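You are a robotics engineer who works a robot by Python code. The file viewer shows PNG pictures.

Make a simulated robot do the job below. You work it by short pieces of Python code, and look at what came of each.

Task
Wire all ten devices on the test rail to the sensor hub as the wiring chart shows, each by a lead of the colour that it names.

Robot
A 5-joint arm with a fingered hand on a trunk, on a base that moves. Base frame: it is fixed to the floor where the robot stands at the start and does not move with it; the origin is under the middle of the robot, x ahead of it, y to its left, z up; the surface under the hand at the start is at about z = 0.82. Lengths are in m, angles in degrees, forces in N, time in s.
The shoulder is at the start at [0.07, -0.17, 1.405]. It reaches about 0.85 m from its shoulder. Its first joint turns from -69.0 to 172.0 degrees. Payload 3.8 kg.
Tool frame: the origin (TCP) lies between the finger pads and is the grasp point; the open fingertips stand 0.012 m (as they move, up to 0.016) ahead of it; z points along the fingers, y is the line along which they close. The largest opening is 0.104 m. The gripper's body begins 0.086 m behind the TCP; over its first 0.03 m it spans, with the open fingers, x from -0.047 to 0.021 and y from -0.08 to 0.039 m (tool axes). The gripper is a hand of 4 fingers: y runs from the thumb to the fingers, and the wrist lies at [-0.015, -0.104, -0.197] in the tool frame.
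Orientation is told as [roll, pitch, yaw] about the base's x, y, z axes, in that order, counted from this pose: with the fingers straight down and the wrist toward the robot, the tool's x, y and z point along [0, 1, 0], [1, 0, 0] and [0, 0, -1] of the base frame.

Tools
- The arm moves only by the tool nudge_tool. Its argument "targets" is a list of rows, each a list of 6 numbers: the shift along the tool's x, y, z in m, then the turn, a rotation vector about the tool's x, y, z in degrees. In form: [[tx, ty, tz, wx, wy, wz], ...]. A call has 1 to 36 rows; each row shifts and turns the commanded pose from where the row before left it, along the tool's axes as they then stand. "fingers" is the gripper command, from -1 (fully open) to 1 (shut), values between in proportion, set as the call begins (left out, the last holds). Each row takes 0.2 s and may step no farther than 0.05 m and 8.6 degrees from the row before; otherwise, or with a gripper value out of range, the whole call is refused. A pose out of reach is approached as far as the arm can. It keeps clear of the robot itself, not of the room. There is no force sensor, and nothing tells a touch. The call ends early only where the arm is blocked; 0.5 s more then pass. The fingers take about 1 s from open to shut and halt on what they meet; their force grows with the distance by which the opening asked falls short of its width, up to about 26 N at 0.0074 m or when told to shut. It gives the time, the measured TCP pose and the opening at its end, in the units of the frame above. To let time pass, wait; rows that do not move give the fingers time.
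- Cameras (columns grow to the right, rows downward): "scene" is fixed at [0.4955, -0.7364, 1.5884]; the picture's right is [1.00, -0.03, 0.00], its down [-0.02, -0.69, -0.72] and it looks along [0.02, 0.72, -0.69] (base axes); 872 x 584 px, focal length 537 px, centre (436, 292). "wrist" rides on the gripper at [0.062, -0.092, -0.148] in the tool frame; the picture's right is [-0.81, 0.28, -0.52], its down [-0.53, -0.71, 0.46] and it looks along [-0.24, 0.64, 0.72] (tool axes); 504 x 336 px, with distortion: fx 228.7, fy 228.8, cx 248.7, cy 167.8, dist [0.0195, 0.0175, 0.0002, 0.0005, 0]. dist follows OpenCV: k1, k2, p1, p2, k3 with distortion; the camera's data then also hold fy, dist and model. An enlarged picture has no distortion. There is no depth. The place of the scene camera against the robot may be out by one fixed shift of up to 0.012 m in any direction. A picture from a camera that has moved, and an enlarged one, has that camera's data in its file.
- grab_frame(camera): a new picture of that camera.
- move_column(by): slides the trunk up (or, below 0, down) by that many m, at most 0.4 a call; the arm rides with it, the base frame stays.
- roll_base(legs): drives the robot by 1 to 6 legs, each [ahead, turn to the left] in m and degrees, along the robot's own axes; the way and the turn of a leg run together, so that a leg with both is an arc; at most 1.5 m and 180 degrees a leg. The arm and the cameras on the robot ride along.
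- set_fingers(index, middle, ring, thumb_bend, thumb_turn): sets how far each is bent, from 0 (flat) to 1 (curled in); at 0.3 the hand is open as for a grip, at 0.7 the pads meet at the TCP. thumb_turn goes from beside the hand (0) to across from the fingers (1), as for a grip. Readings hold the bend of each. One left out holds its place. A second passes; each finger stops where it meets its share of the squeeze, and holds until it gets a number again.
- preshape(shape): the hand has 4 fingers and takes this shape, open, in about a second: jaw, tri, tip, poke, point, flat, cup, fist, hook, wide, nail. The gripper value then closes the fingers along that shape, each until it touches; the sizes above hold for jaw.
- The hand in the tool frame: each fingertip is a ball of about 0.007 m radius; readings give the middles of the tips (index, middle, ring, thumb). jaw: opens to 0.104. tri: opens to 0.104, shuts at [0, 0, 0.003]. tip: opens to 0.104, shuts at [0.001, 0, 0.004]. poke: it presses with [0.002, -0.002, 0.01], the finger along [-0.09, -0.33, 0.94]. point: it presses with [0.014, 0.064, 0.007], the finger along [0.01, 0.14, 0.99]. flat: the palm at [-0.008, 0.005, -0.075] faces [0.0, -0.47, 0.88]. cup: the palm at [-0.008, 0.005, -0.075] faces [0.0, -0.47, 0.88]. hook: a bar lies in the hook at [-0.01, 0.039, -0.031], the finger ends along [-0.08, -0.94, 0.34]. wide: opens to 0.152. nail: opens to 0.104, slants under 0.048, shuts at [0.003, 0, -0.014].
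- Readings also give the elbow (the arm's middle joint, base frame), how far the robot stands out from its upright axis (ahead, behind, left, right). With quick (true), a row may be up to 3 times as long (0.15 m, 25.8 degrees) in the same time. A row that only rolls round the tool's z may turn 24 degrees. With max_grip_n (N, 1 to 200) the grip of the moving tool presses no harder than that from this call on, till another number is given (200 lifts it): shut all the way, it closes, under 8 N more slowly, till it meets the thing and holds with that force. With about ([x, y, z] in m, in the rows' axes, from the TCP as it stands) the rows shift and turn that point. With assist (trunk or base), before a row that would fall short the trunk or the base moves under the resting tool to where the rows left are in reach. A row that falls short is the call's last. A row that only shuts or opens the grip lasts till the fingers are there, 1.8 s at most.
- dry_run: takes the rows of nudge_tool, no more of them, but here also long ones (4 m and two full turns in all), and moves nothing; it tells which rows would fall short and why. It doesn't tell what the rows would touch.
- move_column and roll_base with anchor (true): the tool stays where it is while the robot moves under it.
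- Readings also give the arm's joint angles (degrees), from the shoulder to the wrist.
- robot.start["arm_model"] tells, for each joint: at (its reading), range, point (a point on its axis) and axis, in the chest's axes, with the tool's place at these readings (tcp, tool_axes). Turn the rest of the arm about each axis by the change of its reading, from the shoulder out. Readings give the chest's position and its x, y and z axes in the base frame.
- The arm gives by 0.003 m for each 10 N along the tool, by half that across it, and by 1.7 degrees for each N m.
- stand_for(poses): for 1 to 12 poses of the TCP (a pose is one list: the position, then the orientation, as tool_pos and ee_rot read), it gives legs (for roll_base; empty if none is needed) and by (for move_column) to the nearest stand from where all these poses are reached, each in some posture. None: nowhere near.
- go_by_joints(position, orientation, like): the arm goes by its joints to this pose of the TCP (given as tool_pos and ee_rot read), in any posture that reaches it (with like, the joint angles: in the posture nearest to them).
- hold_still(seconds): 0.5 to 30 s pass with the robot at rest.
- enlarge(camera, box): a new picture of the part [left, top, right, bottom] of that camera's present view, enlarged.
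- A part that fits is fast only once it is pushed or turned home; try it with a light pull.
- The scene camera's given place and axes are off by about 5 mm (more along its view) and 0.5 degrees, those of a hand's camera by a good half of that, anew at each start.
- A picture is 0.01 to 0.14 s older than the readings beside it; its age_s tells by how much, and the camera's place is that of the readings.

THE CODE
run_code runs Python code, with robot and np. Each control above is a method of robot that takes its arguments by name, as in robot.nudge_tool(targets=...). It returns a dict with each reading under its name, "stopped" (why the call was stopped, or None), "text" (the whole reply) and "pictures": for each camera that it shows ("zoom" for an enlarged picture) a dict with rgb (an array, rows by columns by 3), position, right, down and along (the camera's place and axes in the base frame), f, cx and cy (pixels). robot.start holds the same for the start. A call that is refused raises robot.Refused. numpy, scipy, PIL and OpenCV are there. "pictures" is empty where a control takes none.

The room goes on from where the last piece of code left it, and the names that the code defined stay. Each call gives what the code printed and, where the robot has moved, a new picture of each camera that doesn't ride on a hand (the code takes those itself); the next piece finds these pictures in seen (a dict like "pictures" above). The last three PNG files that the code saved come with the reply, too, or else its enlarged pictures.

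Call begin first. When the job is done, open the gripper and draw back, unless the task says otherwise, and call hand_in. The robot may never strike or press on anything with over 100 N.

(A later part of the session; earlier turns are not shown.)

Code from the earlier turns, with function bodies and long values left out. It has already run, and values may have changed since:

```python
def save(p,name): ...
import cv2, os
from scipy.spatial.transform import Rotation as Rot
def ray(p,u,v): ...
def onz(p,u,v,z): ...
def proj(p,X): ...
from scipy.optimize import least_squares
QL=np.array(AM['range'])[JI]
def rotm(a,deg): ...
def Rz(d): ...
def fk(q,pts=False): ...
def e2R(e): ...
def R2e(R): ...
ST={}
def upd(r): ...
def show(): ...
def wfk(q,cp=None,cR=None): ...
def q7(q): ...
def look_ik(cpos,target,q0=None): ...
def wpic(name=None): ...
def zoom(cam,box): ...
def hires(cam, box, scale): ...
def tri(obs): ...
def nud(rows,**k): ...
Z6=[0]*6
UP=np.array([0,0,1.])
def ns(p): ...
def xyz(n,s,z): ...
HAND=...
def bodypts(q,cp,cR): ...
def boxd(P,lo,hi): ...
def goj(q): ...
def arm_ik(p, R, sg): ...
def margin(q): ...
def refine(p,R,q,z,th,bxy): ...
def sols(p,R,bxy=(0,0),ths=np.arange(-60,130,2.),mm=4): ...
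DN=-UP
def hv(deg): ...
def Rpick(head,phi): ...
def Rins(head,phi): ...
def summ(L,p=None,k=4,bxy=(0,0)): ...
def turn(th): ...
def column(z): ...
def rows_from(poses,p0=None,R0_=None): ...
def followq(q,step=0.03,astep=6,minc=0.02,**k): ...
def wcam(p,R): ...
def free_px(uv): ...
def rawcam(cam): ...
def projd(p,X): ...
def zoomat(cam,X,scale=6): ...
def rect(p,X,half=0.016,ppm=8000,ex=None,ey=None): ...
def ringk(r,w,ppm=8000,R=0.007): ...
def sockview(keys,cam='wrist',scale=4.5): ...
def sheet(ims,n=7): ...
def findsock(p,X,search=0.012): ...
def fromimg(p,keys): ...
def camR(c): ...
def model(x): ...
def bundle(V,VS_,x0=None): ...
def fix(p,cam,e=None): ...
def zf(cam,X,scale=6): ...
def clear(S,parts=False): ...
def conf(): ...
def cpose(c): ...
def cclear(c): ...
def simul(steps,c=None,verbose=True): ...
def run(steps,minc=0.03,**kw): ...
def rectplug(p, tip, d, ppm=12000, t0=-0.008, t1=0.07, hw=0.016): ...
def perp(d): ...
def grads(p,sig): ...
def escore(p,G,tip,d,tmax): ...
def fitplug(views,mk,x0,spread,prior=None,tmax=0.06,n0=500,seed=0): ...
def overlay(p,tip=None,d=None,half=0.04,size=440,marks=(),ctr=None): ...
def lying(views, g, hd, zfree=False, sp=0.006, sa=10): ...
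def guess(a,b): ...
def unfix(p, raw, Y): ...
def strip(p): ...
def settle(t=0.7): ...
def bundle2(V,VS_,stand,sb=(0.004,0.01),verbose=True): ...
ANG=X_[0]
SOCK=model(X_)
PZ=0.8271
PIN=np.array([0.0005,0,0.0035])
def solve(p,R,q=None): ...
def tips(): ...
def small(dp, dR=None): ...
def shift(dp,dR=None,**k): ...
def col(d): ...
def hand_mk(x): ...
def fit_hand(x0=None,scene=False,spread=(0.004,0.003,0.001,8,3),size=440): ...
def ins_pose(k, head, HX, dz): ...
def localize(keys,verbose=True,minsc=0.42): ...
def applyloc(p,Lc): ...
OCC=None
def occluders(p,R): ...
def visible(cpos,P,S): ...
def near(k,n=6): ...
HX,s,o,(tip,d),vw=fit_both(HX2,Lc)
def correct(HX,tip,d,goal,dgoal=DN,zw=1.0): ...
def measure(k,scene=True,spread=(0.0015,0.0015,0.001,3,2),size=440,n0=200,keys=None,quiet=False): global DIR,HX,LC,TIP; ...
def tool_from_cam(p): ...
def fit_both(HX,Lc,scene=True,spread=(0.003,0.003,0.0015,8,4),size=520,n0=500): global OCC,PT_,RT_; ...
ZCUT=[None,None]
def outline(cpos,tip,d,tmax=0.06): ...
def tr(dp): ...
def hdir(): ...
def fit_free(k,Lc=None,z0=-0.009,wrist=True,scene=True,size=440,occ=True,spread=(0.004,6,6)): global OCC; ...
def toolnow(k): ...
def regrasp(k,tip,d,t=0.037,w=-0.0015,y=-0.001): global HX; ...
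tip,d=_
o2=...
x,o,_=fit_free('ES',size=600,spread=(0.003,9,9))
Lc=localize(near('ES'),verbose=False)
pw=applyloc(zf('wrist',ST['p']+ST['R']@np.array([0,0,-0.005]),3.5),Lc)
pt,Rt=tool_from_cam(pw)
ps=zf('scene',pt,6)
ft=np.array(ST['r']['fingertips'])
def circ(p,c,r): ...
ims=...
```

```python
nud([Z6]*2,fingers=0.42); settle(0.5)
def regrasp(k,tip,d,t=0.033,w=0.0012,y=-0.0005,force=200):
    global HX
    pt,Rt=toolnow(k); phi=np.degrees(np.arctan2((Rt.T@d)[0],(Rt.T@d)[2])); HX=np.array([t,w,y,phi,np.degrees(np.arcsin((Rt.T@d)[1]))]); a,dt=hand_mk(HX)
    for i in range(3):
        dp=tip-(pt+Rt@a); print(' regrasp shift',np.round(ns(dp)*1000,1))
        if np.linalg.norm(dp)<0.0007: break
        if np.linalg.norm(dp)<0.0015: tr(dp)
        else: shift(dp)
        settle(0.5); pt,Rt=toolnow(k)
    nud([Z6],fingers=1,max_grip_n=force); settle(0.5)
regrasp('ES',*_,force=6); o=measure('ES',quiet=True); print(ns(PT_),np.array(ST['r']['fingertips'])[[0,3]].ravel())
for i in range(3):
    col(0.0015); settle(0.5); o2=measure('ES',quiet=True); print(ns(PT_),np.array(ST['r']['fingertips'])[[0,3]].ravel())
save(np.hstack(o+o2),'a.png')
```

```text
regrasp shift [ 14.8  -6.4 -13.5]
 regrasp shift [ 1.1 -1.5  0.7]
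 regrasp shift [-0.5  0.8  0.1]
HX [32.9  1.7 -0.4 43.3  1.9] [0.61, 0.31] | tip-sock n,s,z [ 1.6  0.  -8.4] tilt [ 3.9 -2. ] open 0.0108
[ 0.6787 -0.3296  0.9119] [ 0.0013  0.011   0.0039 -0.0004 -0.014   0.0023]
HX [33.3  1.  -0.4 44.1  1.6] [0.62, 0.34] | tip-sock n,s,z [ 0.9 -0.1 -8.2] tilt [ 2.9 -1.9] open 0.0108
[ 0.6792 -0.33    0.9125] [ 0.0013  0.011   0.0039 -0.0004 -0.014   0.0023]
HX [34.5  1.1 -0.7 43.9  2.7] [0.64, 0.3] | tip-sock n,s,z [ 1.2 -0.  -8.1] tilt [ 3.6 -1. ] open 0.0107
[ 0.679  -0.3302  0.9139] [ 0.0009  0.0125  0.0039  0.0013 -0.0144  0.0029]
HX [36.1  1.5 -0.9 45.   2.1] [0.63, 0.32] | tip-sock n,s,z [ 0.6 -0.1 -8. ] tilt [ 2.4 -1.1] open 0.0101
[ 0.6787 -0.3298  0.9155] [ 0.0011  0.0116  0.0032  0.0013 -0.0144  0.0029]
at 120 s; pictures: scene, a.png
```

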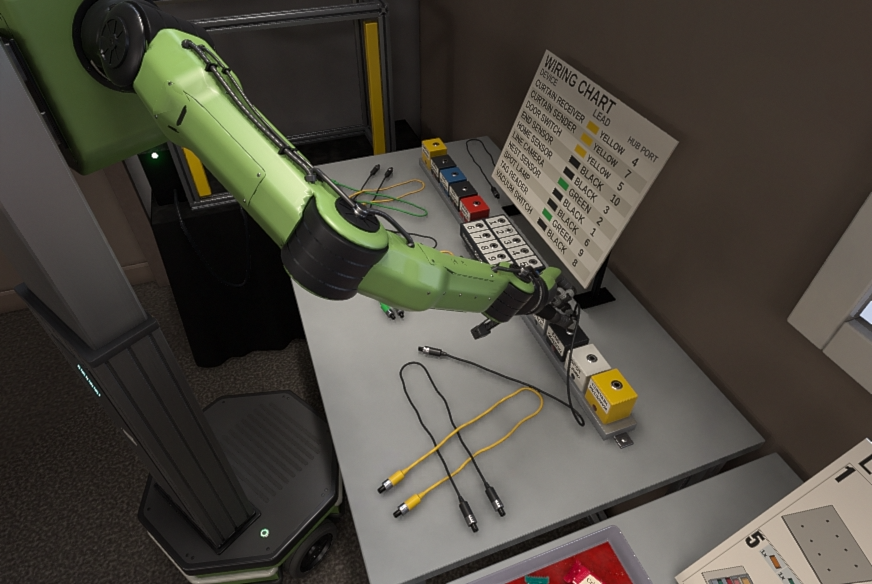

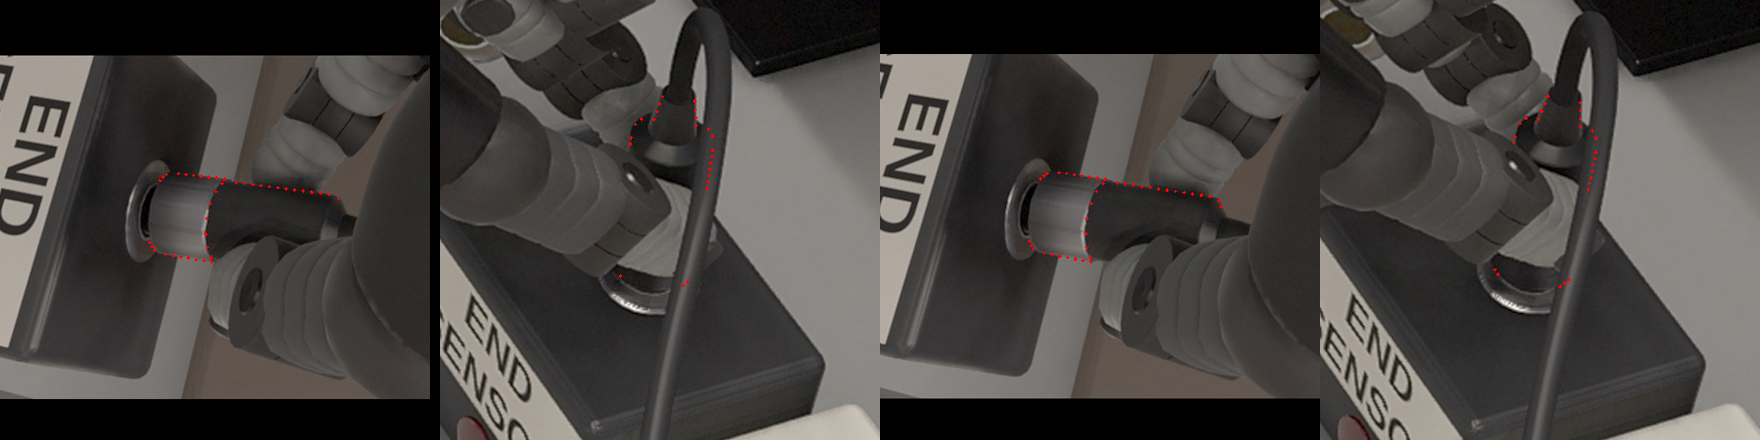

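```python
def ftip(): return np.round(np.array(ST['r']['fingertips'])[[0,3]].ravel()*1000,1)
nud([Z6]*3,fingers=1,max_grip_n=200); settle(0.5); o=measure('ES',quiet=True); print(ns(PT_),ftip())
for i in range(6):
    col(-0.0018); settle(0.5); o2=measure('ES',quiet=True); print('   ',ns(PT_),ftip())
    if abs(HX[1]-0.001)>0.0032: break
save(np.hstack(o+o2),'a.png')
```

```text
HX [36.1  1.7 -0.5 44.6  1.8] [0.7, 0.33] | tip-sock n,s,z [ 1.1  0.1 -8.1] tilt [ 2.7 -1.5] open 0.0082
[ 0.6788 -0.3297  0.9155] [  1.3  10.1   3.8   1.6 -13.4   3. ]
HX [36.3  2.4  0.2 43.7  1.4] [0.74, 0.34] | tip-sock n,s,z [ 2.9 -0.  -8.5] tilt [ 3.4 -2.2] open 0.0082
    [ 0.6792 -0.3297  0.9151] [  1.3  10.1   3.8  -0.5 -13.1   3. ]
HX [35.3  2.3 -0.1 44.3  0.6] [0.77, 0.32] | tip-sock n,s,z [ 2.   0.  -8.4] tilt [ 2.6 -2.7] open 0.0082
    [ 0.679  -0.3292  0.9143] [  1.3  10.1   3.8  -1.3 -12.2   2.9]
HX [35.4  3.   0.5 43.8 -0.3] [0.7, 0.49] | tip-sock n,s,z [ 3.2 -0.1 -8.7] tilt [ 3.  -3.7] open 0.0081
    [ 0.6791 -0.3289  0.914 ] [  1.3  10.1   3.8  -1.3 -12.2   2.9]
HX [34.1  2.1 -0.5 47.  -1.1] [0.69, 0.52] | tip-sock n,s,z [ 0.3 -0.  -8.3] tilt [-0.2 -3.3] open 0.0081
    [ 0.6794 -0.3287  0.9133] [  1.3  10.1   3.8  -1.3 -12.2   2.9]
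HX [33.6  2.2 -0.6 48.2 -2.3] [0.72, 0.59] | tip-sock n,s,z [-0.  -0.2 -8.5] tilt [-1.9 -4. ] open 0.008
    [ 0.68   -0.3283  0.9126] [  1.3  10.1   3.8  -1.8 -11.9   2.8]
HX [33.6  2.3 -0.6 47.1 -1.6] [0.66, 0.62] | tip-sock n,s,z [ 0.4 -0.  -8.9] tilt [-0.5 -3.9] open 0.008
    [ 0.6794 -0.3281  0.9121] [  1.3  10.1   3.8  -0.7 -12.1   2.6]
at 127 s; pictures: scene, a.png
```

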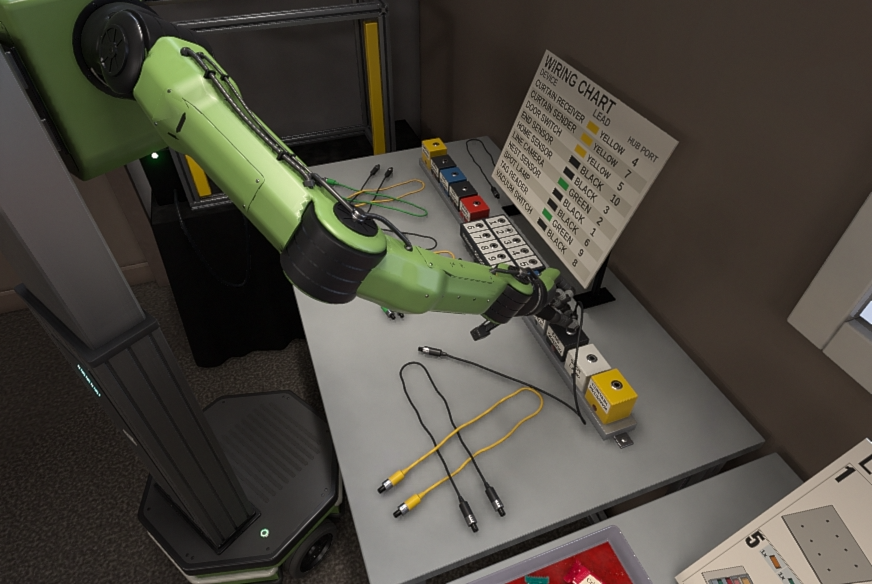

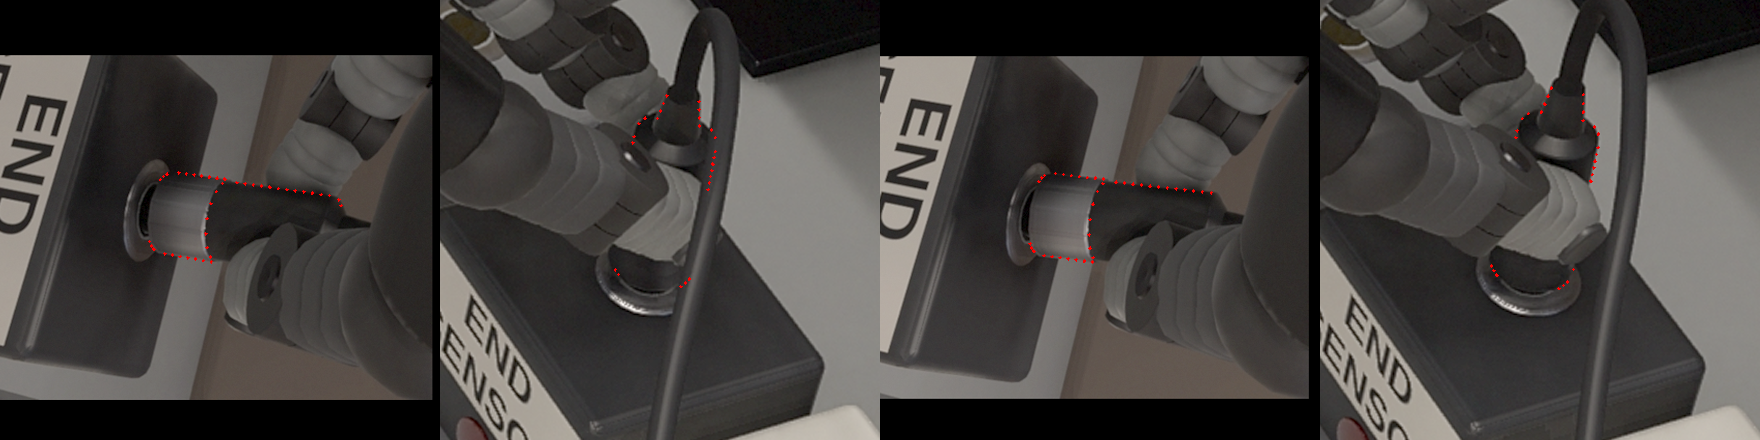

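```python
for i in range(2):
    col(-0.002); settle(0.5); o=measure('ES',quiet=True); print('   ',ns(PT_),ftip())
    if abs(HX[1]-0.001)>0.0032: break
print('pull'); col(0.002*(i+1)+0.008); settle(0.5); o2=measure('ES',quiet=True,spread=(0.003,0.002,0.001,3,3)); print('   ',ns(PT_),ftip())
for i in range(6):
    col(0.002); settle(0.5); o2=measure('ES',quiet=True,spread=(0.002,0.002,0.001,3,3)); print('   ',ns(PT_),ftip())
    if (TIP-SOCK['ES'])[2]>-0.006 or abs(HX[1]-0.001)>0.0032 or HX[0]>0.040: break
save(np.hstack(o+o2),'a.png')
```

```text
HX [31.6  3.4 -0.6 48.7 -2.7] [0.66, 0.59] | tip-sock n,s,z [ 0.2 -0.1 -9.2] tilt [-2.3 -4.2] open 0.0076
    [ 0.6792 -0.3277  0.9098] [  1.3  10.1   3.8  -4.7 -11.7   1.9]
HX [30.3  3.6 -0.5 49.8 -4.1] [0.56, 0.67] | tip-sock n,s,z [-0.4 -0.4 -9.1] tilt [-3.9 -5. ] open 0.0075
    [ 0.6791 -0.3277  0.9087] [  1.3  10.1   3.8  -5.6 -12.4   2.3]
pull
HX [33.8  3.4 -0.3 49.4  1.4] [0.64, 0.61] | tip-sock n,s,z [ 0.1 -0.  -9. ] tilt [-1.9  0.1] open 0.0073
    [ 0.6789 -0.3303  0.9125] [  1.3  10.1   3.8  -1.8 -11.5   3.7]
HX [33.7  3.6 -0.4 49.2  1.3] [0.64, 0.63] | tip-sock n,s,z [ 0.1  0.2 -8. ] tilt [-1.7  0. ] open 0.0073
    [ 0.6787 -0.3299  0.9134] [  1.3  10.1   3.8  -1.8 -11.5   3.7]
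HX [32.   3.5  0.  46.9  2.6] [0.14, 0.28] | tip-sock n,s,z [ 1.4  0.6 -1.5] tilt [1. 0.] open 0.0017
    [ 0.6782 -0.3299  0.918 ] [ 3.9 -7.2 -1.2 -6.   3.4 -1.6]
at 134 s; pictures: scene, a.png
```

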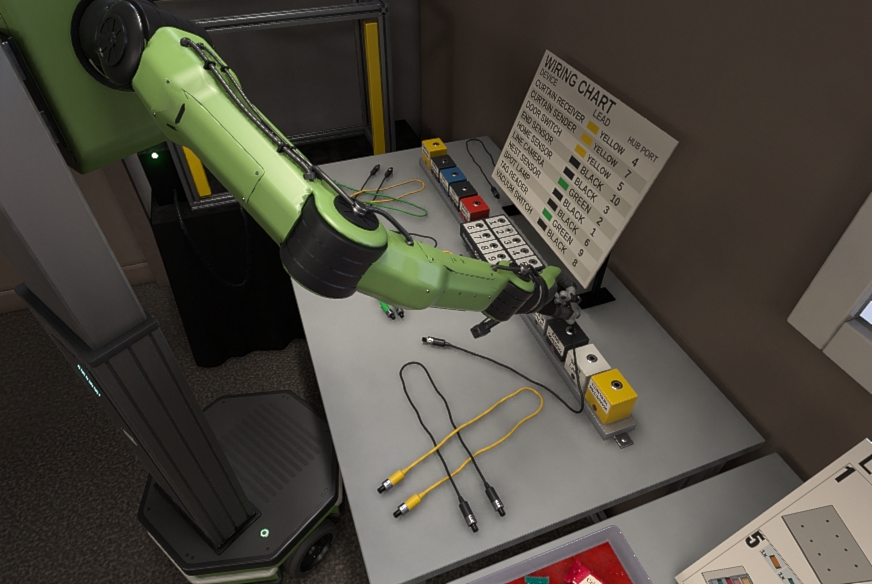

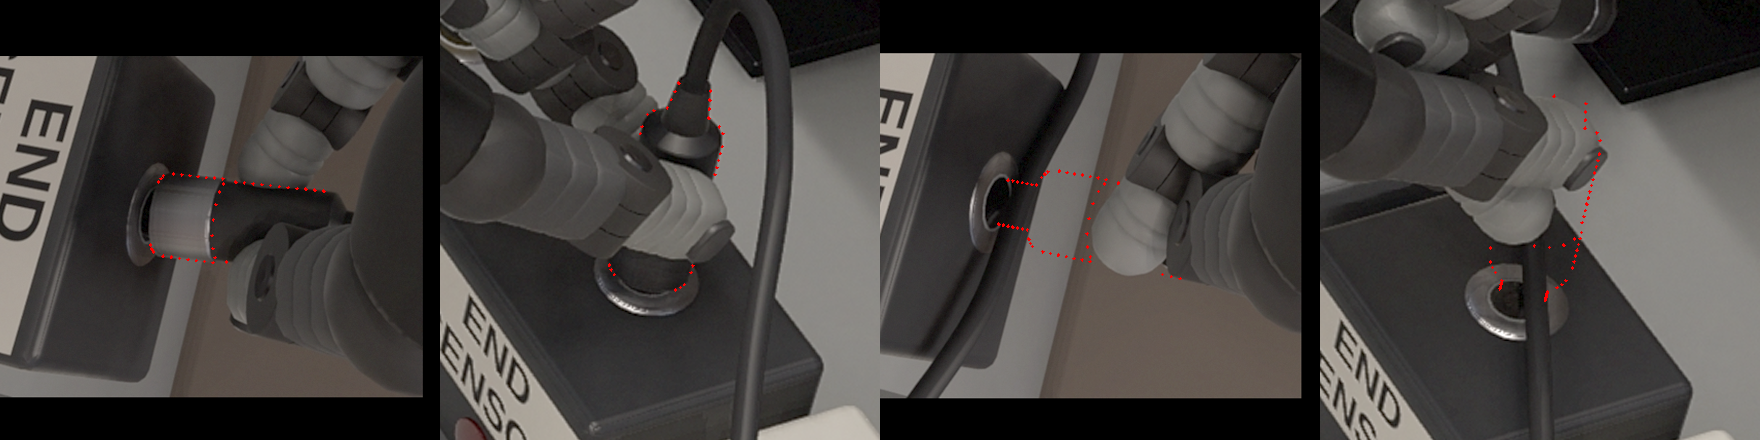

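```python
nud([Z6]*3,fingers=0.42); col(0.10); settle()
a=zoom('scene',[500,240,660,400]); b=zoom('wrist',[60,60,330,300])
save(np.hstack([a['rgb'],cv2.resize(b['rgb'],None,fx=584/b['rgb'].shape[0],fy=584/b['rgb'].shape[0])]),'a.png'); show()
```

```text
t 140.4 p [0.7489, -0.0953, 1.0203] e [-47.6, 2.1, 85.5] q [-31.4  70.1  75.5   5.7  12.5] chest [0.0002, 0.0005, 1.4479] th 50.21 open 0.0303
at 140 s; pictures: scene, a.png
```

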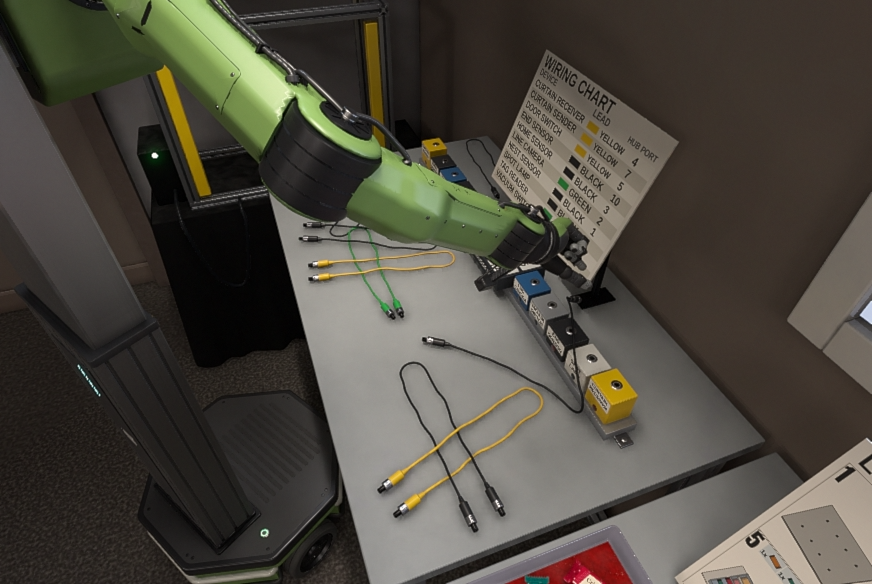

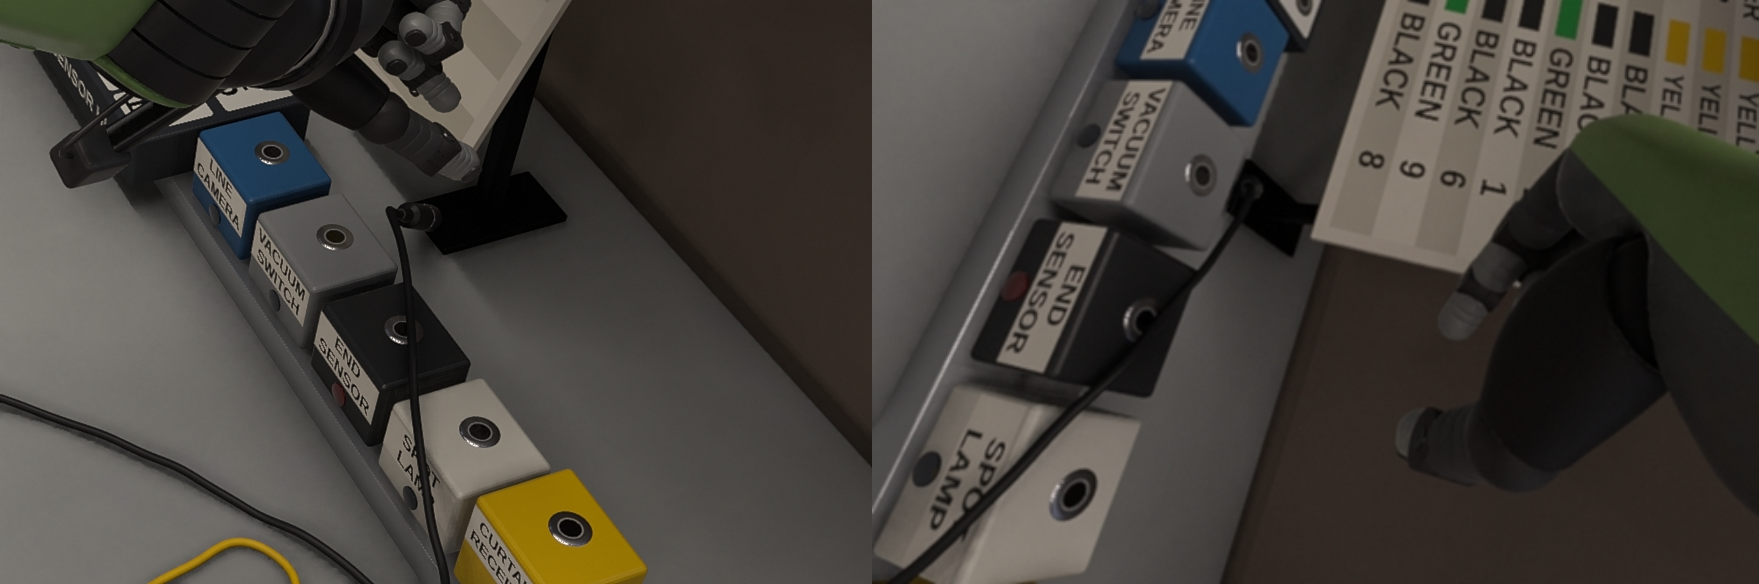

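```python
ZMIN=1.17
def feas(g,hd,bxy,phi=50,ths=np.arange(-40,130,5.)):
    L=[s for s in sols(g,Rpick(hd,phi),bxy,ths=ths,mm=3) if s[1]<1.43]
    return [s for s in L if clear(bodypts(s[2],np.r_[bxy,s[1]],Rz(s[0]))[len(HAND)-2:]).min()>0.03]
hs=np.arange(0,360,15)
print(' '*16+''.join('%4d'%h for h in hs))
for b in [(0,0),(0,-0.3),(-0.12,-0.3)]:
    bxy=xyz(*b,0)[:2]; print('base n,s',b)
    for s_ in(-0.5,-0.3,-0.1,0.1,0.3):
        for n_ in(0.32,0.5):
            if b[1]<0 and s_>0.15: continue
            print('n %.2f s %5.2f   '%(n_,s_)+''.join('%4s'%(len(feas(xyz(n_,s_,PZ),h,bxy)) or '.') for h in hs))
save(np.zeros((8,8,3),np.uint8),'a.png')
```

```text
0  15  30  45  60  75  90 105 120 135 150 165 180 195 210 225 240 255 270 285 300 315 330 345
base n,s (0, 0)
n 0.32 s -0.50      2   .   2   2   4   7   9   8   6   5   .   .   .   .   .   .   .   .   1   1   .   .   2   7
n 0.50 s -0.50      9   6   7   1   4   8   6   3   .   .   .   .   .   .   .   .   .   .   .   .   .   .   2   3
n 0.32 s -0.30      .   .   .   1   1   4   6   8  10  12   5   1   .   .   .   .   .   .   .   .   .   .   2   5
n 0.50 s -0.30      3   3   1   1   .   3   5   9   9   7   7   6   .   .   .   .   .   .   .   1   1   .   .   1
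n 0.32 s -0.10      1   .   .   .   1   .   1   4   6   8   5   4   3   1   .   .   .   .   .   .   .   .   .   .
n 0.50 s -0.10      2   5   2   .   .   3   1   4   6   8  10  10   7   .   .   .   .   .   .   .   1   .   .   .
n 0.32 s  0.10      .   .   .   .   .   .   .   .   1   3   5   7   7   2   2   .   .   .   1   .   .   .   .   .
n 0.50 s  0.10      .   1   3   5   .   .   1   1   2   5   6  10  10   .   .   .   .   .   .   .   .   .   1   .
n 0.32 s  0.30      .   .   .   .   .   .   .   .   .   1   2   4   7   6   6   5   2   1   .   .   .   .   .   .
n 0.50 s  0.30      1   1   1   .   .   2   1   .   2   3   5   8   7   .   .   .   .   .   .   .   .   .   .   1
base n,s (0, -0.3)
n 0.32 s -0.50      .   .   .   .   .   2   4   6   8  10   6   2   .   .   .   .   .   .   .   .   .   .   .   2
n 0.50 s -0.50      3   9   .   .   7   1   3   5   7  10   9   9   2   .   .   .   .   .   .   .   1   1   1   2
n 0.32 s -0.30      .   .   .   .   .   1   .   1   3   5   8   4   4   1   1   .   .   .   .   .   .   .   .   .
n 0.50 s -0.30      1   2   7   1   .   .   1   2   4   6   8  11   .   .   .   .   .   .   .   .   .   .   .   1
n 0.32 s -0.10      .   .   .   .   .   .   .   .   .   1   3   5   8   9   3   1   1   .   .   .   1   .   .   .
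n 0.50 s -0.10      .   1   2   2   3   1   .   4   1   3   5   8   9   .   .   .   .   .   .   .   .   .   .   .
n 0.32 s  0.10      1   .   .   .   .   .   .   .   .   1   .   4   5   4   3   3   2   1   .   .   .   .   .   .
n 0.50 s  0.10      .   .   .   .   1   2   2   3   7   2   5   5   5   .   .   .   .   .   .   .   .   .   .   .
base n,s (-0.12, -0.3)
n 0.32 s -0.50      5   .   .   .   3   1   3   5   8  10  11   7   1   .   .   .   .   .   1   .   .   .   1   2
n 0.50 s -0.50      .   2   5   3   5   2   4   7   9   7   4   .   .   .   .   .   .   .   .   .   .   .   .   .
n 0.32 s -0.30      1   1   1   .   .   .   1   1   4   6   8  10  13   3   .   .   .   .   .   .   .   .   .   .
n 0.50 s -0.30      .   .   2   5   2   3   .   3   6   9   8   8   .   .   .   .   .   .   .   .   .   .   1   .
n 0.32 s -0.10      .   .   1   1   1   .   .   2   .   3   5   7   9   9   8   2   .   .   .   .   .   .   .   .
n 0.50 s -0.10      .   .   .   2   4   4   3   1   3   6   6   6   5   .   .   .   .   .   .   .   .   .   .   1
n 0.32 s  0.10      .   .   .   .   .   .   1   .   2   .   3   5   5   4   3   2   .   .   .   .   .   .   .   .
n 0.50 s  0.10      .   .   .   2   3   4   4   6   2   4   5   4   .   .   .   .   .   .   .   .   .   .   .   .
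at 140 s; pictures: a.png
```

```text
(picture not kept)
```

```python
def Rpick(head,phi,roll=2.5):
    p=hv(head);c,s=np.cos(np.radians(phi)),np.sin(np.radians(phi)); sg=np.sign(phi)
    z=c*p+abs(s)*DN; x=sg*(abs(s)*p-c*DN); R=np.c_[x,np.cross(z,x),z]
    return rotm(p,roll*sg)@R
print(Rpick(0,50)[:,1],Rpick(0,-50)[:,1])
def find_lying(a,b,sp=0.008,sa=14):
    g,hd=guess(a,b); G,h,s,o=lying([zf('scene',g)],g,hd,sp=sp,sa=sa); print('plug',ns(G),'head %.1f'%h,s); return G,h,o
def pick_opts(G,h,phi=50,ths=np.arange(-40,130,4.),zmax=1.43):
    R=Rpick(h,phi); out=[]
    for th,z,q,g in sols(G-R@PIN,R,ST['cp'][:2],ths=ths,mm=3):
        S=bodypts(q,np.r_[ST['cp'][:2],z],Rz(th)); c=clear(S[len(HAND)-2:]).min()
        if z<zmax and c>0.025: out.append((th,z,q,g))
    return out
G,h,o=find_lying((422,340),(445,344)); summ(pick_opts(G,h),k=10); save(o[0],'a.png')
for hh in(-30,-15,0,15): print('port10',hh); summ(sols(SOCK['10']+UP*0.025,Rins(ANG+hh,50),ths=np.arange(30,90,4.)),k=6)
```

```text
[ 0.     -0.999  -0.0436] [ 0.      0.999  -0.0436]
plug [ 0.4698 -0.2321  0.8271] head 163.5 [2.14]
   th 44 z 1.180 [-56. 102.  79.  59. 101.] g 2.19 arm clear 0.090
   th 48 z 1.204 [-58.  96.  76.  59.  99.] g 2.43 arm clear 0.090
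   th 52 z 1.223 [-60.  91.  73.  60.  97.] g 2.62 arm clear 0.090
   th 56 z 1.240 [-61.  86.  70.  62.  95.] g 2.77 arm clear 0.090
   th 60 z 1.253 [-62.  82.  66.  64.  93.] g 2.91 arm clear 0.090
   th 80 z 1.291 [-63.  59.  44.  77.  87.] g 3.58 arm clear 0.090
   th 84 z 1.293 [-62.  55.  38.  81.  87.] g 3.83 arm clear 0.090
   th 88 z 1.292 [-61.  51.  32.  85.  86.] g 4.49 arm clear 0.090
   th 92 z 1.287 [-59.  47.  23.  91.  86.] g 6.42 arm clear 0.090
port10 -30
   th 50 z 1.440 [ -4.  29.  76. -17. -29.] g 0.41 arm clear 0.102
   th 54 z 1.211 [-30.  83. 117. -45.  30.] g 1.01 arm clear 0.102
   th 54 z 1.310 [-18.  51. 104. -37.  -3.] g 0.69 arm clear 0.102
port10 -15
   th 50 z 1.200 [-31.  88. 113. -25.  25.] g 1.42 arm clear 0.102
   th 54 z 1.274 [-29.  70. 105. -20.  10.] g 1.12 arm clear 0.102
   th 58 z 1.367 [-25.  54.  90. -11.  -5.] g 0.88 arm clear 0.102
   th 62 z 1.461 [-18.  41.  68.   4. -16.] g 1.01 arm clear 0.102
port10 0
   th 50 z 1.222 [-32.  86. 103.  -2.  16.] g 1.57 arm clear 0.102
   th 54 z 1.277 [-33.  76.  97.   1.   8.] g 1.62 arm clear 0.102
   th 58 z 1.329 [-33.  67.  89.   5.   1.] g 1.65 arm clear 0.102
   th 62 z 1.378 [-31.  59.  80.  11.  -5.] g 1.69 arm clear 0.102
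   th 66 z 1.423 [-29.  53.  69.  18.  -9.] g 1.80 arm clear 0.102
   th 70 z 1.463 [-26.  47.  56.  26. -13.] g 2.06 arm clear 0.102
port10 15
   th 50 z 1.211 [-34.  90.  95.  19.  12.] g 1.65 arm clear 0.102
   th 54 z 1.259 [-36.  83.  90.  21.   6.] g 1.85 arm clear 0.102
   th 58 z 1.300 [-37.  76.  84.  24.   1.] g 2.00 arm clear 0.102
   th 62 z 1.337 [-37.  70.  77.  28.  -3.] g 2.12 arm clear 0.102
   th 66 z 1.371 [-37.  64.  70.  32.  -6.] g 2.26 arm clear 0.102
   th 70 z 1.401 [-35.  59.  61.  37.  -9.] g 2.44 arm clear 0.102
   th 74 z 1.427 [-33.  54.  52.  42. -11.] g 2.73 arm clear 0.102
   th 78 z 1.447 [-31.  51.  42.  49. -13.] g 3.32 arm clear 0.102
   th 82 z 1.461 [-28.  48.  30.  56. -14.] g 5.21 arm clear 0.102
   th 86 z 1.464 [-24.  46.  17.  64. -14.] g 9.57 arm clear 0.102
at 140 s; pictures: a.png
```

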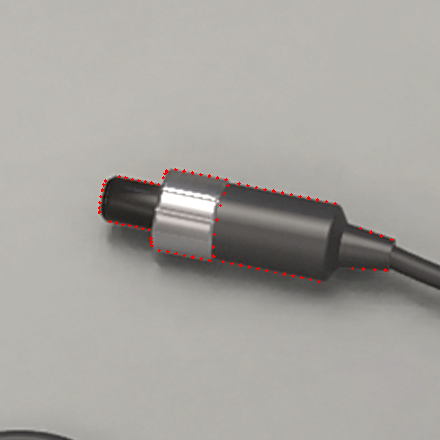

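```python
PLUGGED=[]
_clear0=clear
def clear(S,parts=False):
    if parts: return _clear0(S,True)
    c=_clear0(S)
    for k in PLUGGED:
        X=SOCK[k]; dz=np.maximum(S[:,2]-(X[2]+0.046),0); c=np.minimum(c,np.hypot(np.maximum(np.linalg.norm(S[:,:2]-X[:2],axis=1)-0.008,0),dz)-S[:,3])
    return c
def goto(th,z,q,minc=0.035,verbose=False,**kw):
    # free move without a plug: trunk up, turn / arm in the better order, trunk down
    best=None
    for zt in sorted({max(z,ST['cp'][2]),min(1.48,max(z,ST['cp'][2])+0.06),1.48}):
        for order in(0,1):
            mid=[('th',th),('q',q)] if order==0 else [('q',q),('th',th)]
            mc,_=simul(mid,dict(conf(),z=zt),verbose=False)
            if best is None or mc>best[0]+0.005: best=(mc,zt,mid)
        if best[0]>0.08: break
    mc,zt,mid=best; assert mc>minc,('path',mc)
    if zt>ST['cp'][2]+0.002: column(zt)
    for k,v in mid:
        if k=='th':
            if abs(v-ST['th'])>1.0: r=upd(robot.roll_base(legs=[[0,float(v-ST['th'])]])); assert not r['stopped']
        else: r=followq(v,minc=minc-0.015,**kw); assert not r['stopped']
    return zt
def approach(p,R,th,z,q,dz):
    # bring the tool dz above pose (p,R), allowing for the base's landing error
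    goto(th,min(z+max(dz,0.08),1.48),q); q,z=solve(p,R,q)
    if np.abs(q-ST['q']).max()>0.6: followq(q,minc=0.01)
    column(z+dz)
def grip_measure(G,h,sp=0.005,sa=4):
    global OCC
    p=zf('wrist',G+0.008*hv(h),3.5); pt,Rt=tool_from_cam(p); OCC=occluders(pt,Rt)
    try: G1,h1,s,o=lying([p],G,h,sp=sp,sa=sa)
    finally: OCC=None
    return G1,h1,s,o,pt,Rt
OPEN=0.47
def pick(G,h,opt,phi=50,t=0.034,force=15,lift=0.035):
    global HX
    th,z,q,_=opt; R=Rpick(h,phi); nud([Z6],fingers=OPEN); approach(G-R@PIN,R,th,z,q,0.017); settle(0.5); ims=[]
    for i in range(2):
        G,h,s,o,pt,Rt=grip_measure(G,h); ims+=o; assert s[0]>0.8,('fit',s)
        dp=G+(0.033-t)*hv(h)-(pt+Rt@PIN); print(' pick offset',np.round(ns(dp)*1000,1),'head %.1f'%h,s)
        dR=Rpick(h,phi)@Rt.T; ang=np.degrees(Rot.from_matrix(dR).magnitude())
        if i==0:
            if np.linalg.norm(dp[:2])>0.0008 or ang>2: shift(dp*[1,1,0],dR if ang>2 else None)
            col(dp[2]+0.006); settle(0.5)
        else:
            if np.linalg.norm(dp[:2])>0.0008: shift(dp*[1,1,0])
            col(dp[2]+0.0007)
    nud([Z6],fingers=1,max_grip_n=force); settle(0.5); col(0.008); col(lift-0.008); settle(0.5)
    HX=np.array([t,0.0015,-0.001,phi,0.]); return ims
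NOLOC=dict(t=np.zeros(3),E=np.eye(3))
def inhand(spread=(0.005,0.002,0.001,8,3)):
    global HX
    ZCUT[1]=None; HX,s,o,_,_=fit_both(HX,NOLOC,False,spread,440); print('HX',np.round(HX*[1000,1000,1000,1,1],1),s,'open',ST['r']['opening'],ftip()); return o
opt=pick_opts(G,h,ths=[ST['th']])[0]
o=pick(G,h,opt); o+=inhand(); show(); save(np.hstack(o),'a.png')
```

```text
pick offset [  1.3  -1.2 -16.2] head 162.9 [1.42]
 pick offset [ 0.5 -0.4 -5.4] head 162.9 [1.67]
HX [34.6  3.9  0.9 48.3  3.2] [1.86] open 0.012 [  0.4  13.5   4.3   0.3 -12.5   1.8]
t 155.9 p [0.5235, -0.0713, 0.8656] e [40.1, 2.4, 73.5] q [-59.5  93.8  74.4  60.1  97.7] chest [0.0001, -0.0011, 1.2515] th 50.21 open 0.012
at 156 s; pictures: scene, a.png
```

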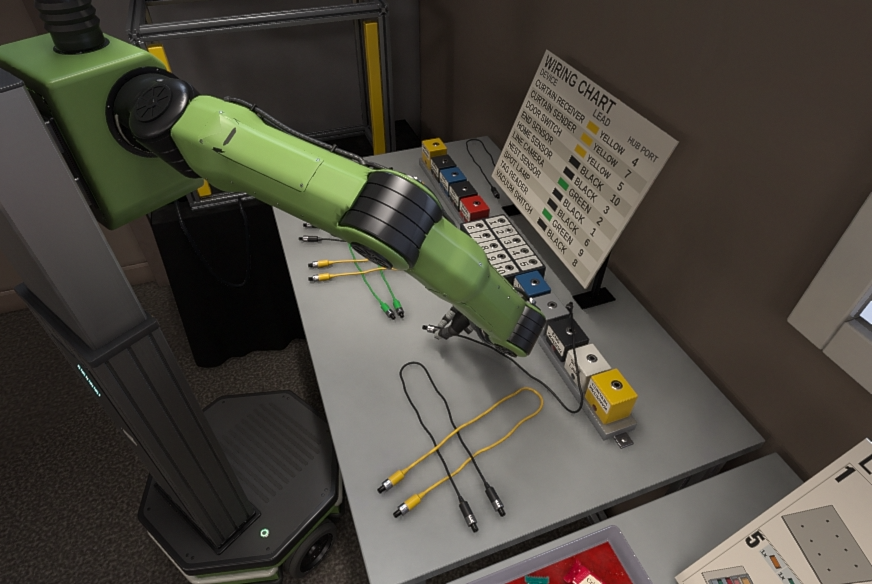

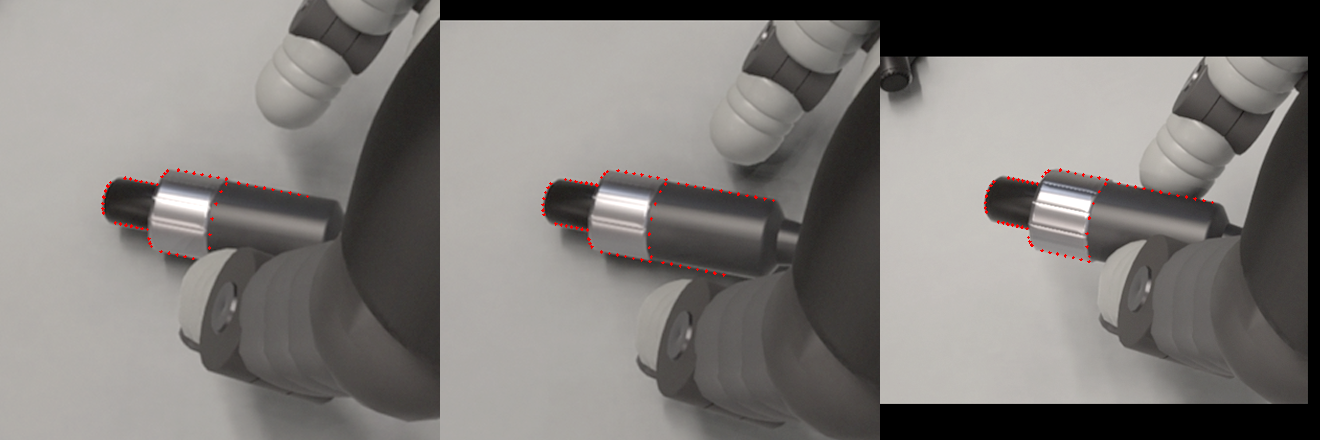

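```python
settle(5); o=inhand(spread=(0.002,0.002,0.001,3,2))
x,s,o2,_,vw=fit_both(HX,NOLOC,True,(0.002,0.003,0.002,3,2),440); print(x,s)
ft=np.array(ST['r']['fingertips']); ps=vw[1]
save(np.hstack(o2+[overlay(ps,ctr=PT_,half=0.04,marks=[circ(ps,PT_+RT_@ft[0],0.007),circ(ps,PT_+RT_@ft[3],0.0083)])]),'a.png')
```

```text
HX [34.7  4.2  1.1 48.1  3.3] [1.82] open 0.012 [  0.4  13.5   4.3   0.3 -12.5   1.8]
[ 0.0337  0.0028  0.0002 48.4031  3.225 ] [1.73, 1.72]
at 161 s; pictures: scene, a.png
```

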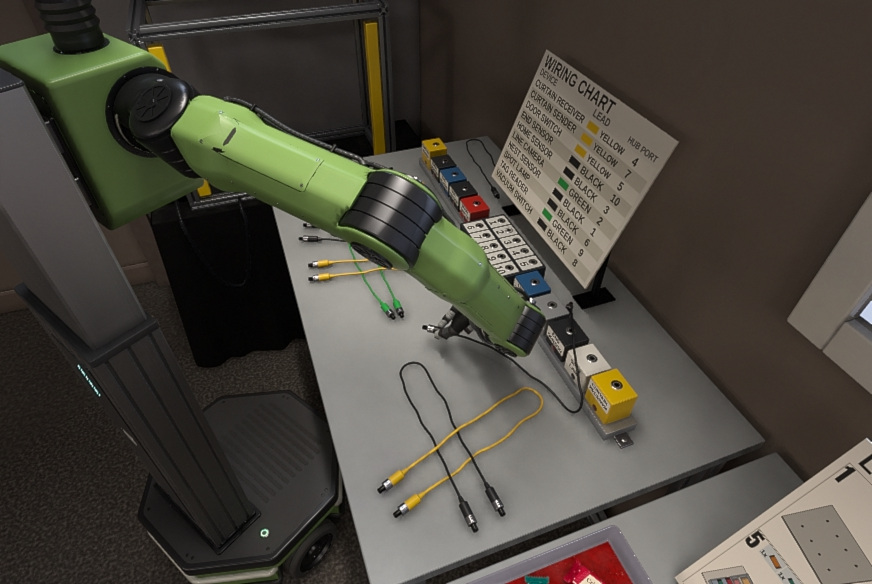

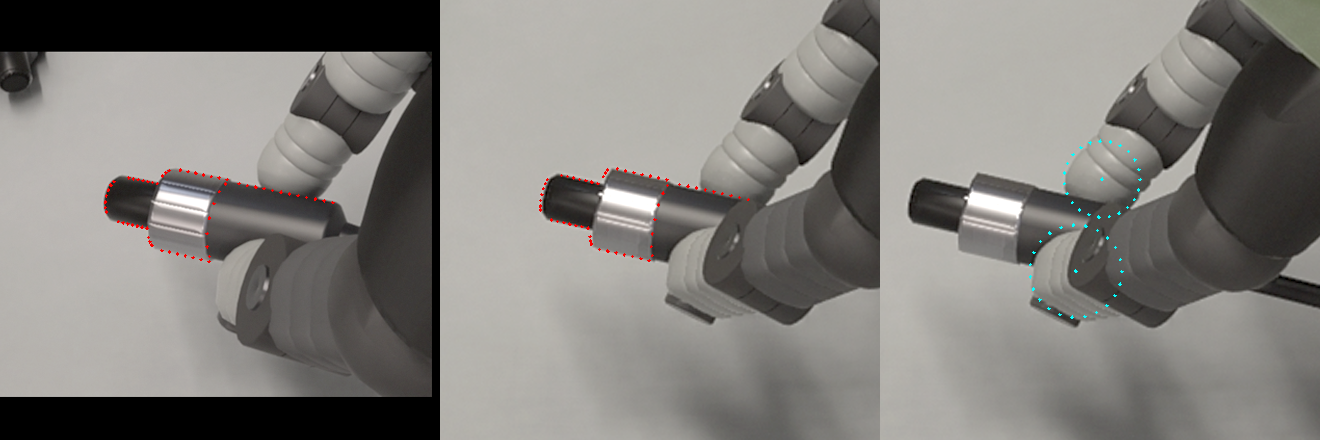

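```python
def ik_soft(pt,q0,cp,cR,gt=None,wg=0.3,Rg=None,wr=1.0):
    def f(q):
        p,R=wfk(q,cp,cR); r=[(p-pt)*100,(q-q0)*0.01]
        if gt is not None: r.append((R.T@DN-gt)*wg)
        if Rg is not None: r.append(Rot.from_matrix(R@Rg.T).as_rotvec()*wr)
        return np.concatenate(r)
    lo,hi=QL[:,0]+4,QL[:,1]-4
    return least_squares(f,np.clip(q0,lo+0.01,hi-0.01),bounds=(lo,hi)).x
def cart_path(pts,q0=None,z=None,th=None,gt=None,wg=0.3,ds=0.02):
    q=ST['q'].copy() if q0 is None else q0; cp=np.r_[ST['cp'][:2],ST['cp'][2] if z is None else z]; cR=Rz(ST['th'] if th is None else th); Q=[]; p0=wfk(q,cp,cR)[0]
    for P in pts:
        n=max(1,int(np.ceil(np.linalg.norm(P-p0)/ds)))
        for t in np.linspace(0,1,n+1)[1:]: q=ik_soft(p0+(P-p0)*t,q,cp,cR,gt,wg); Q.append(q)
        p,R=wfk(q,cp,cR); print('  wp',np.round(ns(p),3),'err %.3f'%np.linalg.norm(p-P),np.round(q),'g',np.round(R.T@DN,2),'clear %.3f'%min(clear(bodypts(x,cp,cR)).min() for x in Q[-n:])); p0=P
    return Q
def followQ(Q,step=0.02,astep=5,ease=True,**k):
    Q=np.vstack([ST['q'],Q]); u=np.linspace(0,len(Q)-1,8*(len(Q)-1)+1); f=lambda t:np.array([np.interp(t,np.arange(len(Q)),Q[:,j]) for j in range(5)])
    P=[wfk(f(t)) for t in u]
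    c=np.cumsum([0]+[max(np.linalg.norm(P[i+1][0]-P[i][0])/step,np.degrees(Rot.from_matrix(P[i][1].T@P[i+1][1]).magnitude())/astep,np.abs(f(u[i+1])-f(u[i])).max()/(astep*1.5),1e-6) for i in range(len(P)-1)])
    n=max(1,int(np.ceil(c[-1]*1.3)))+1; s=np.linspace(0,1,n+1)[1:]; s=0.45*s+0.55*(3*s*s-2*s**3)
    T=np.interp(s*c[-1],c,u)
    for i in range(0,n,36):
        r=nud(rows_from([wfk(f(t)) for t in T[i:i+36]],*wfk(ST['q'])),**k)
        if r['stopped']: raise RuntimeError(r['stopped'])
    return r
Q=cart_path([xyz(0.55,-0.32,1.2),xyz(0.62,-0.31,1.35),xyz(0.63,-0.30,1.53)],z=1.48,gt=np.array([-0.7,0,0.7]))
Q2=cart_path([xyz(0.36,-0.18,1.53),xyz(0.36,-0.18,1.42),xyz(0.44,-0.33,1.2),xyz(0.55,-0.38,1.08)],q0=Q[-1],z=1.48,gt=np.array([-0.7,0,0.7]))
```

```text
wp [ 0.55 -0.32  1.2 ] err 0.000 [-52.  96.  47.  85. 105.] g [-0.62  0.01  0.78] clear 0.240
  wp [ 0.62 -0.31  1.35] err 0.000 [-40. 105.  33.  96. 119.] g [-0.58 -0.05  0.81] clear 0.220
  wp [ 0.63 -0.3   1.53] err 0.000 [-26. 115.  21. 106. 140.] g [-0.6 -0.1  0.8] clear 0.216
  wp [ 0.361 -0.154  1.535] err 0.027 [ 19.  90. 100. 111. 157.] g [-0.76 -0.4   0.51] clear 0.230
  wp [ 0.361 -0.156  1.414] err 0.025 [-23.  90.  99. 111. 157.] g [-0.98 -0.17 -0.12] clear 0.281
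  wp [ 0.44 -0.33  1.2 ] err 0.000 [-54.  84.  48. 101. 123.] g [-0.93  0.15  0.34] clear 0.259
  wp [ 0.55 -0.38  1.08] err 0.000 [-43.  74.  46.  60. 112.] g [-0.62 -0.05  0.78] clear 0.202
at 161 s; pictures: none, as the robot has not moved
```

```python
col(0.10); col(1.48-ST['cp'][2])
GT=np.array([-0.7,0,0.7])
followQ(cart_path([xyz(0.55,-0.32,1.2),xyz(0.62,-0.31,1.38)],gt=GT),step=0.02); settle(1)
a=rawcam('scene')['rgb']
followQ(cart_path([xyz(0.64,-0.29,1.53)],gt=GT),step=0.01); settle(2); show()
save(a,'a.png')
```

```text
wp [ 0.55 -0.32  1.2 ] err 0.000 [-52.  96.  47.  86. 105.] g [-0.62  0.01  0.78] clear 0.240
  wp [ 0.62 -0.31  1.38] err 0.000 [-38. 107.  30. 100. 120.] g [-0.58 -0.05  0.81] clear 0.220
  wp [ 0.64 -0.29  1.53] err 0.000 [-27. 116.  22. 104. 139.] g [-0.57 -0.09  0.82] clear 0.208
t 177.4 p [0.6999, -0.072, 1.5285] e [34.7, -5.2, 56.2] q [-27.  116.4  21.8 103.8 139.3] chest [-0.0004, 0.0001, 1.4791] th 50.21 open 0.0096
at 177 s; pictures: scene, a.png
```

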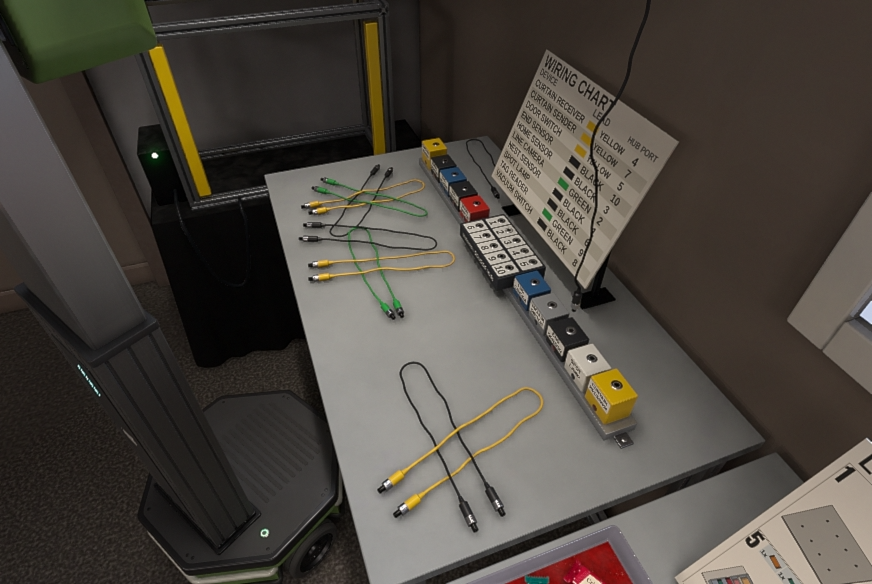

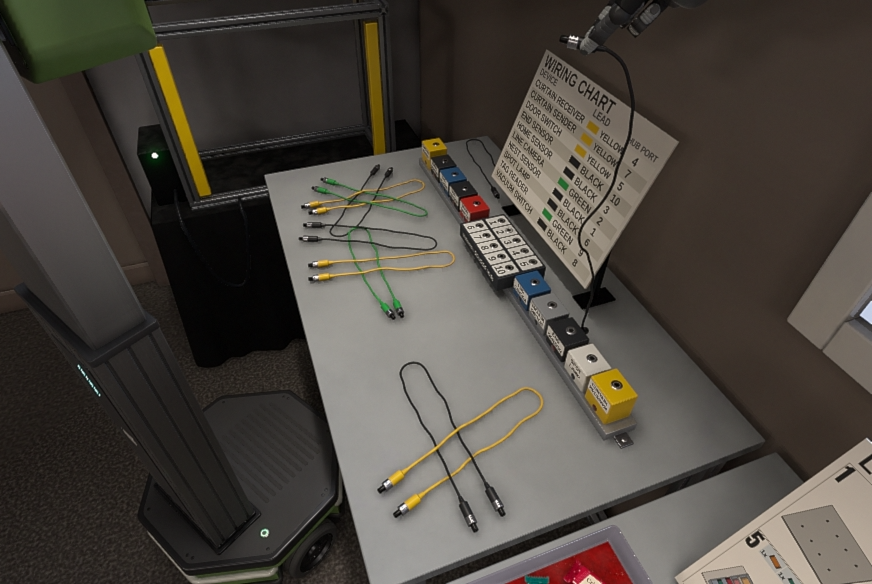

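```python
followQ(cart_path([xyz(0.5,-0.24,1.52),xyz(0.37,-0.17,1.45)],gt=GT),step=0.012); settle(3)
a=rawcam('scene')['rgb']
followQ(cart_path([xyz(0.37,-0.18,1.40),xyz(0.42,-0.27,1.33),xyz(0.48,-0.36,1.22),xyz(0.55,-0.38,1.1)],gt=GT),step=0.015); settle(1); show()
save(a,'a.png')
```

```text
wp [ 0.518 -0.223  1.524] err 0.026 [ 10.  90.  58. 111. 157.] g [-0.84 -0.45  0.3 ] clear 0.220
  wp [ 0.372 -0.15   1.448] err 0.021 [-11.  90.  99. 111. 157.] g [-0.97 -0.25  0.07] clear 0.226
  wp [ 0.372 -0.162  1.394] err 0.019 [-27.  90.  95. 111. 156.] g [-0.98 -0.11 -0.17] clear 0.267
  wp [ 0.438 -0.242  1.299] err 0.046 [-45.  90.  65. 111. 157.] g [-0.93  0.33 -0.18] clear 0.252
  wp [ 0.48 -0.36  1.22] err 0.000 [-51.  86.  38. 102. 130.] g [-0.89  0.22  0.41] clear 0.296
  wp [ 0.55 -0.38  1.1 ] err 0.000 [-42.  75.  43.  66. 116.] g [-0.68 -0.03  0.73] clear 0.217
t 202.7 p [0.6423, -0.1858, 1.1001] e [43.5, -1.8, 31.5] q [-41.7  74.3  43.2  66.3 116.3] chest [0.0004, -0.0014, 1.4783] th 50.21 open 0.0001
at 203 s; pictures: scene, a.png
```

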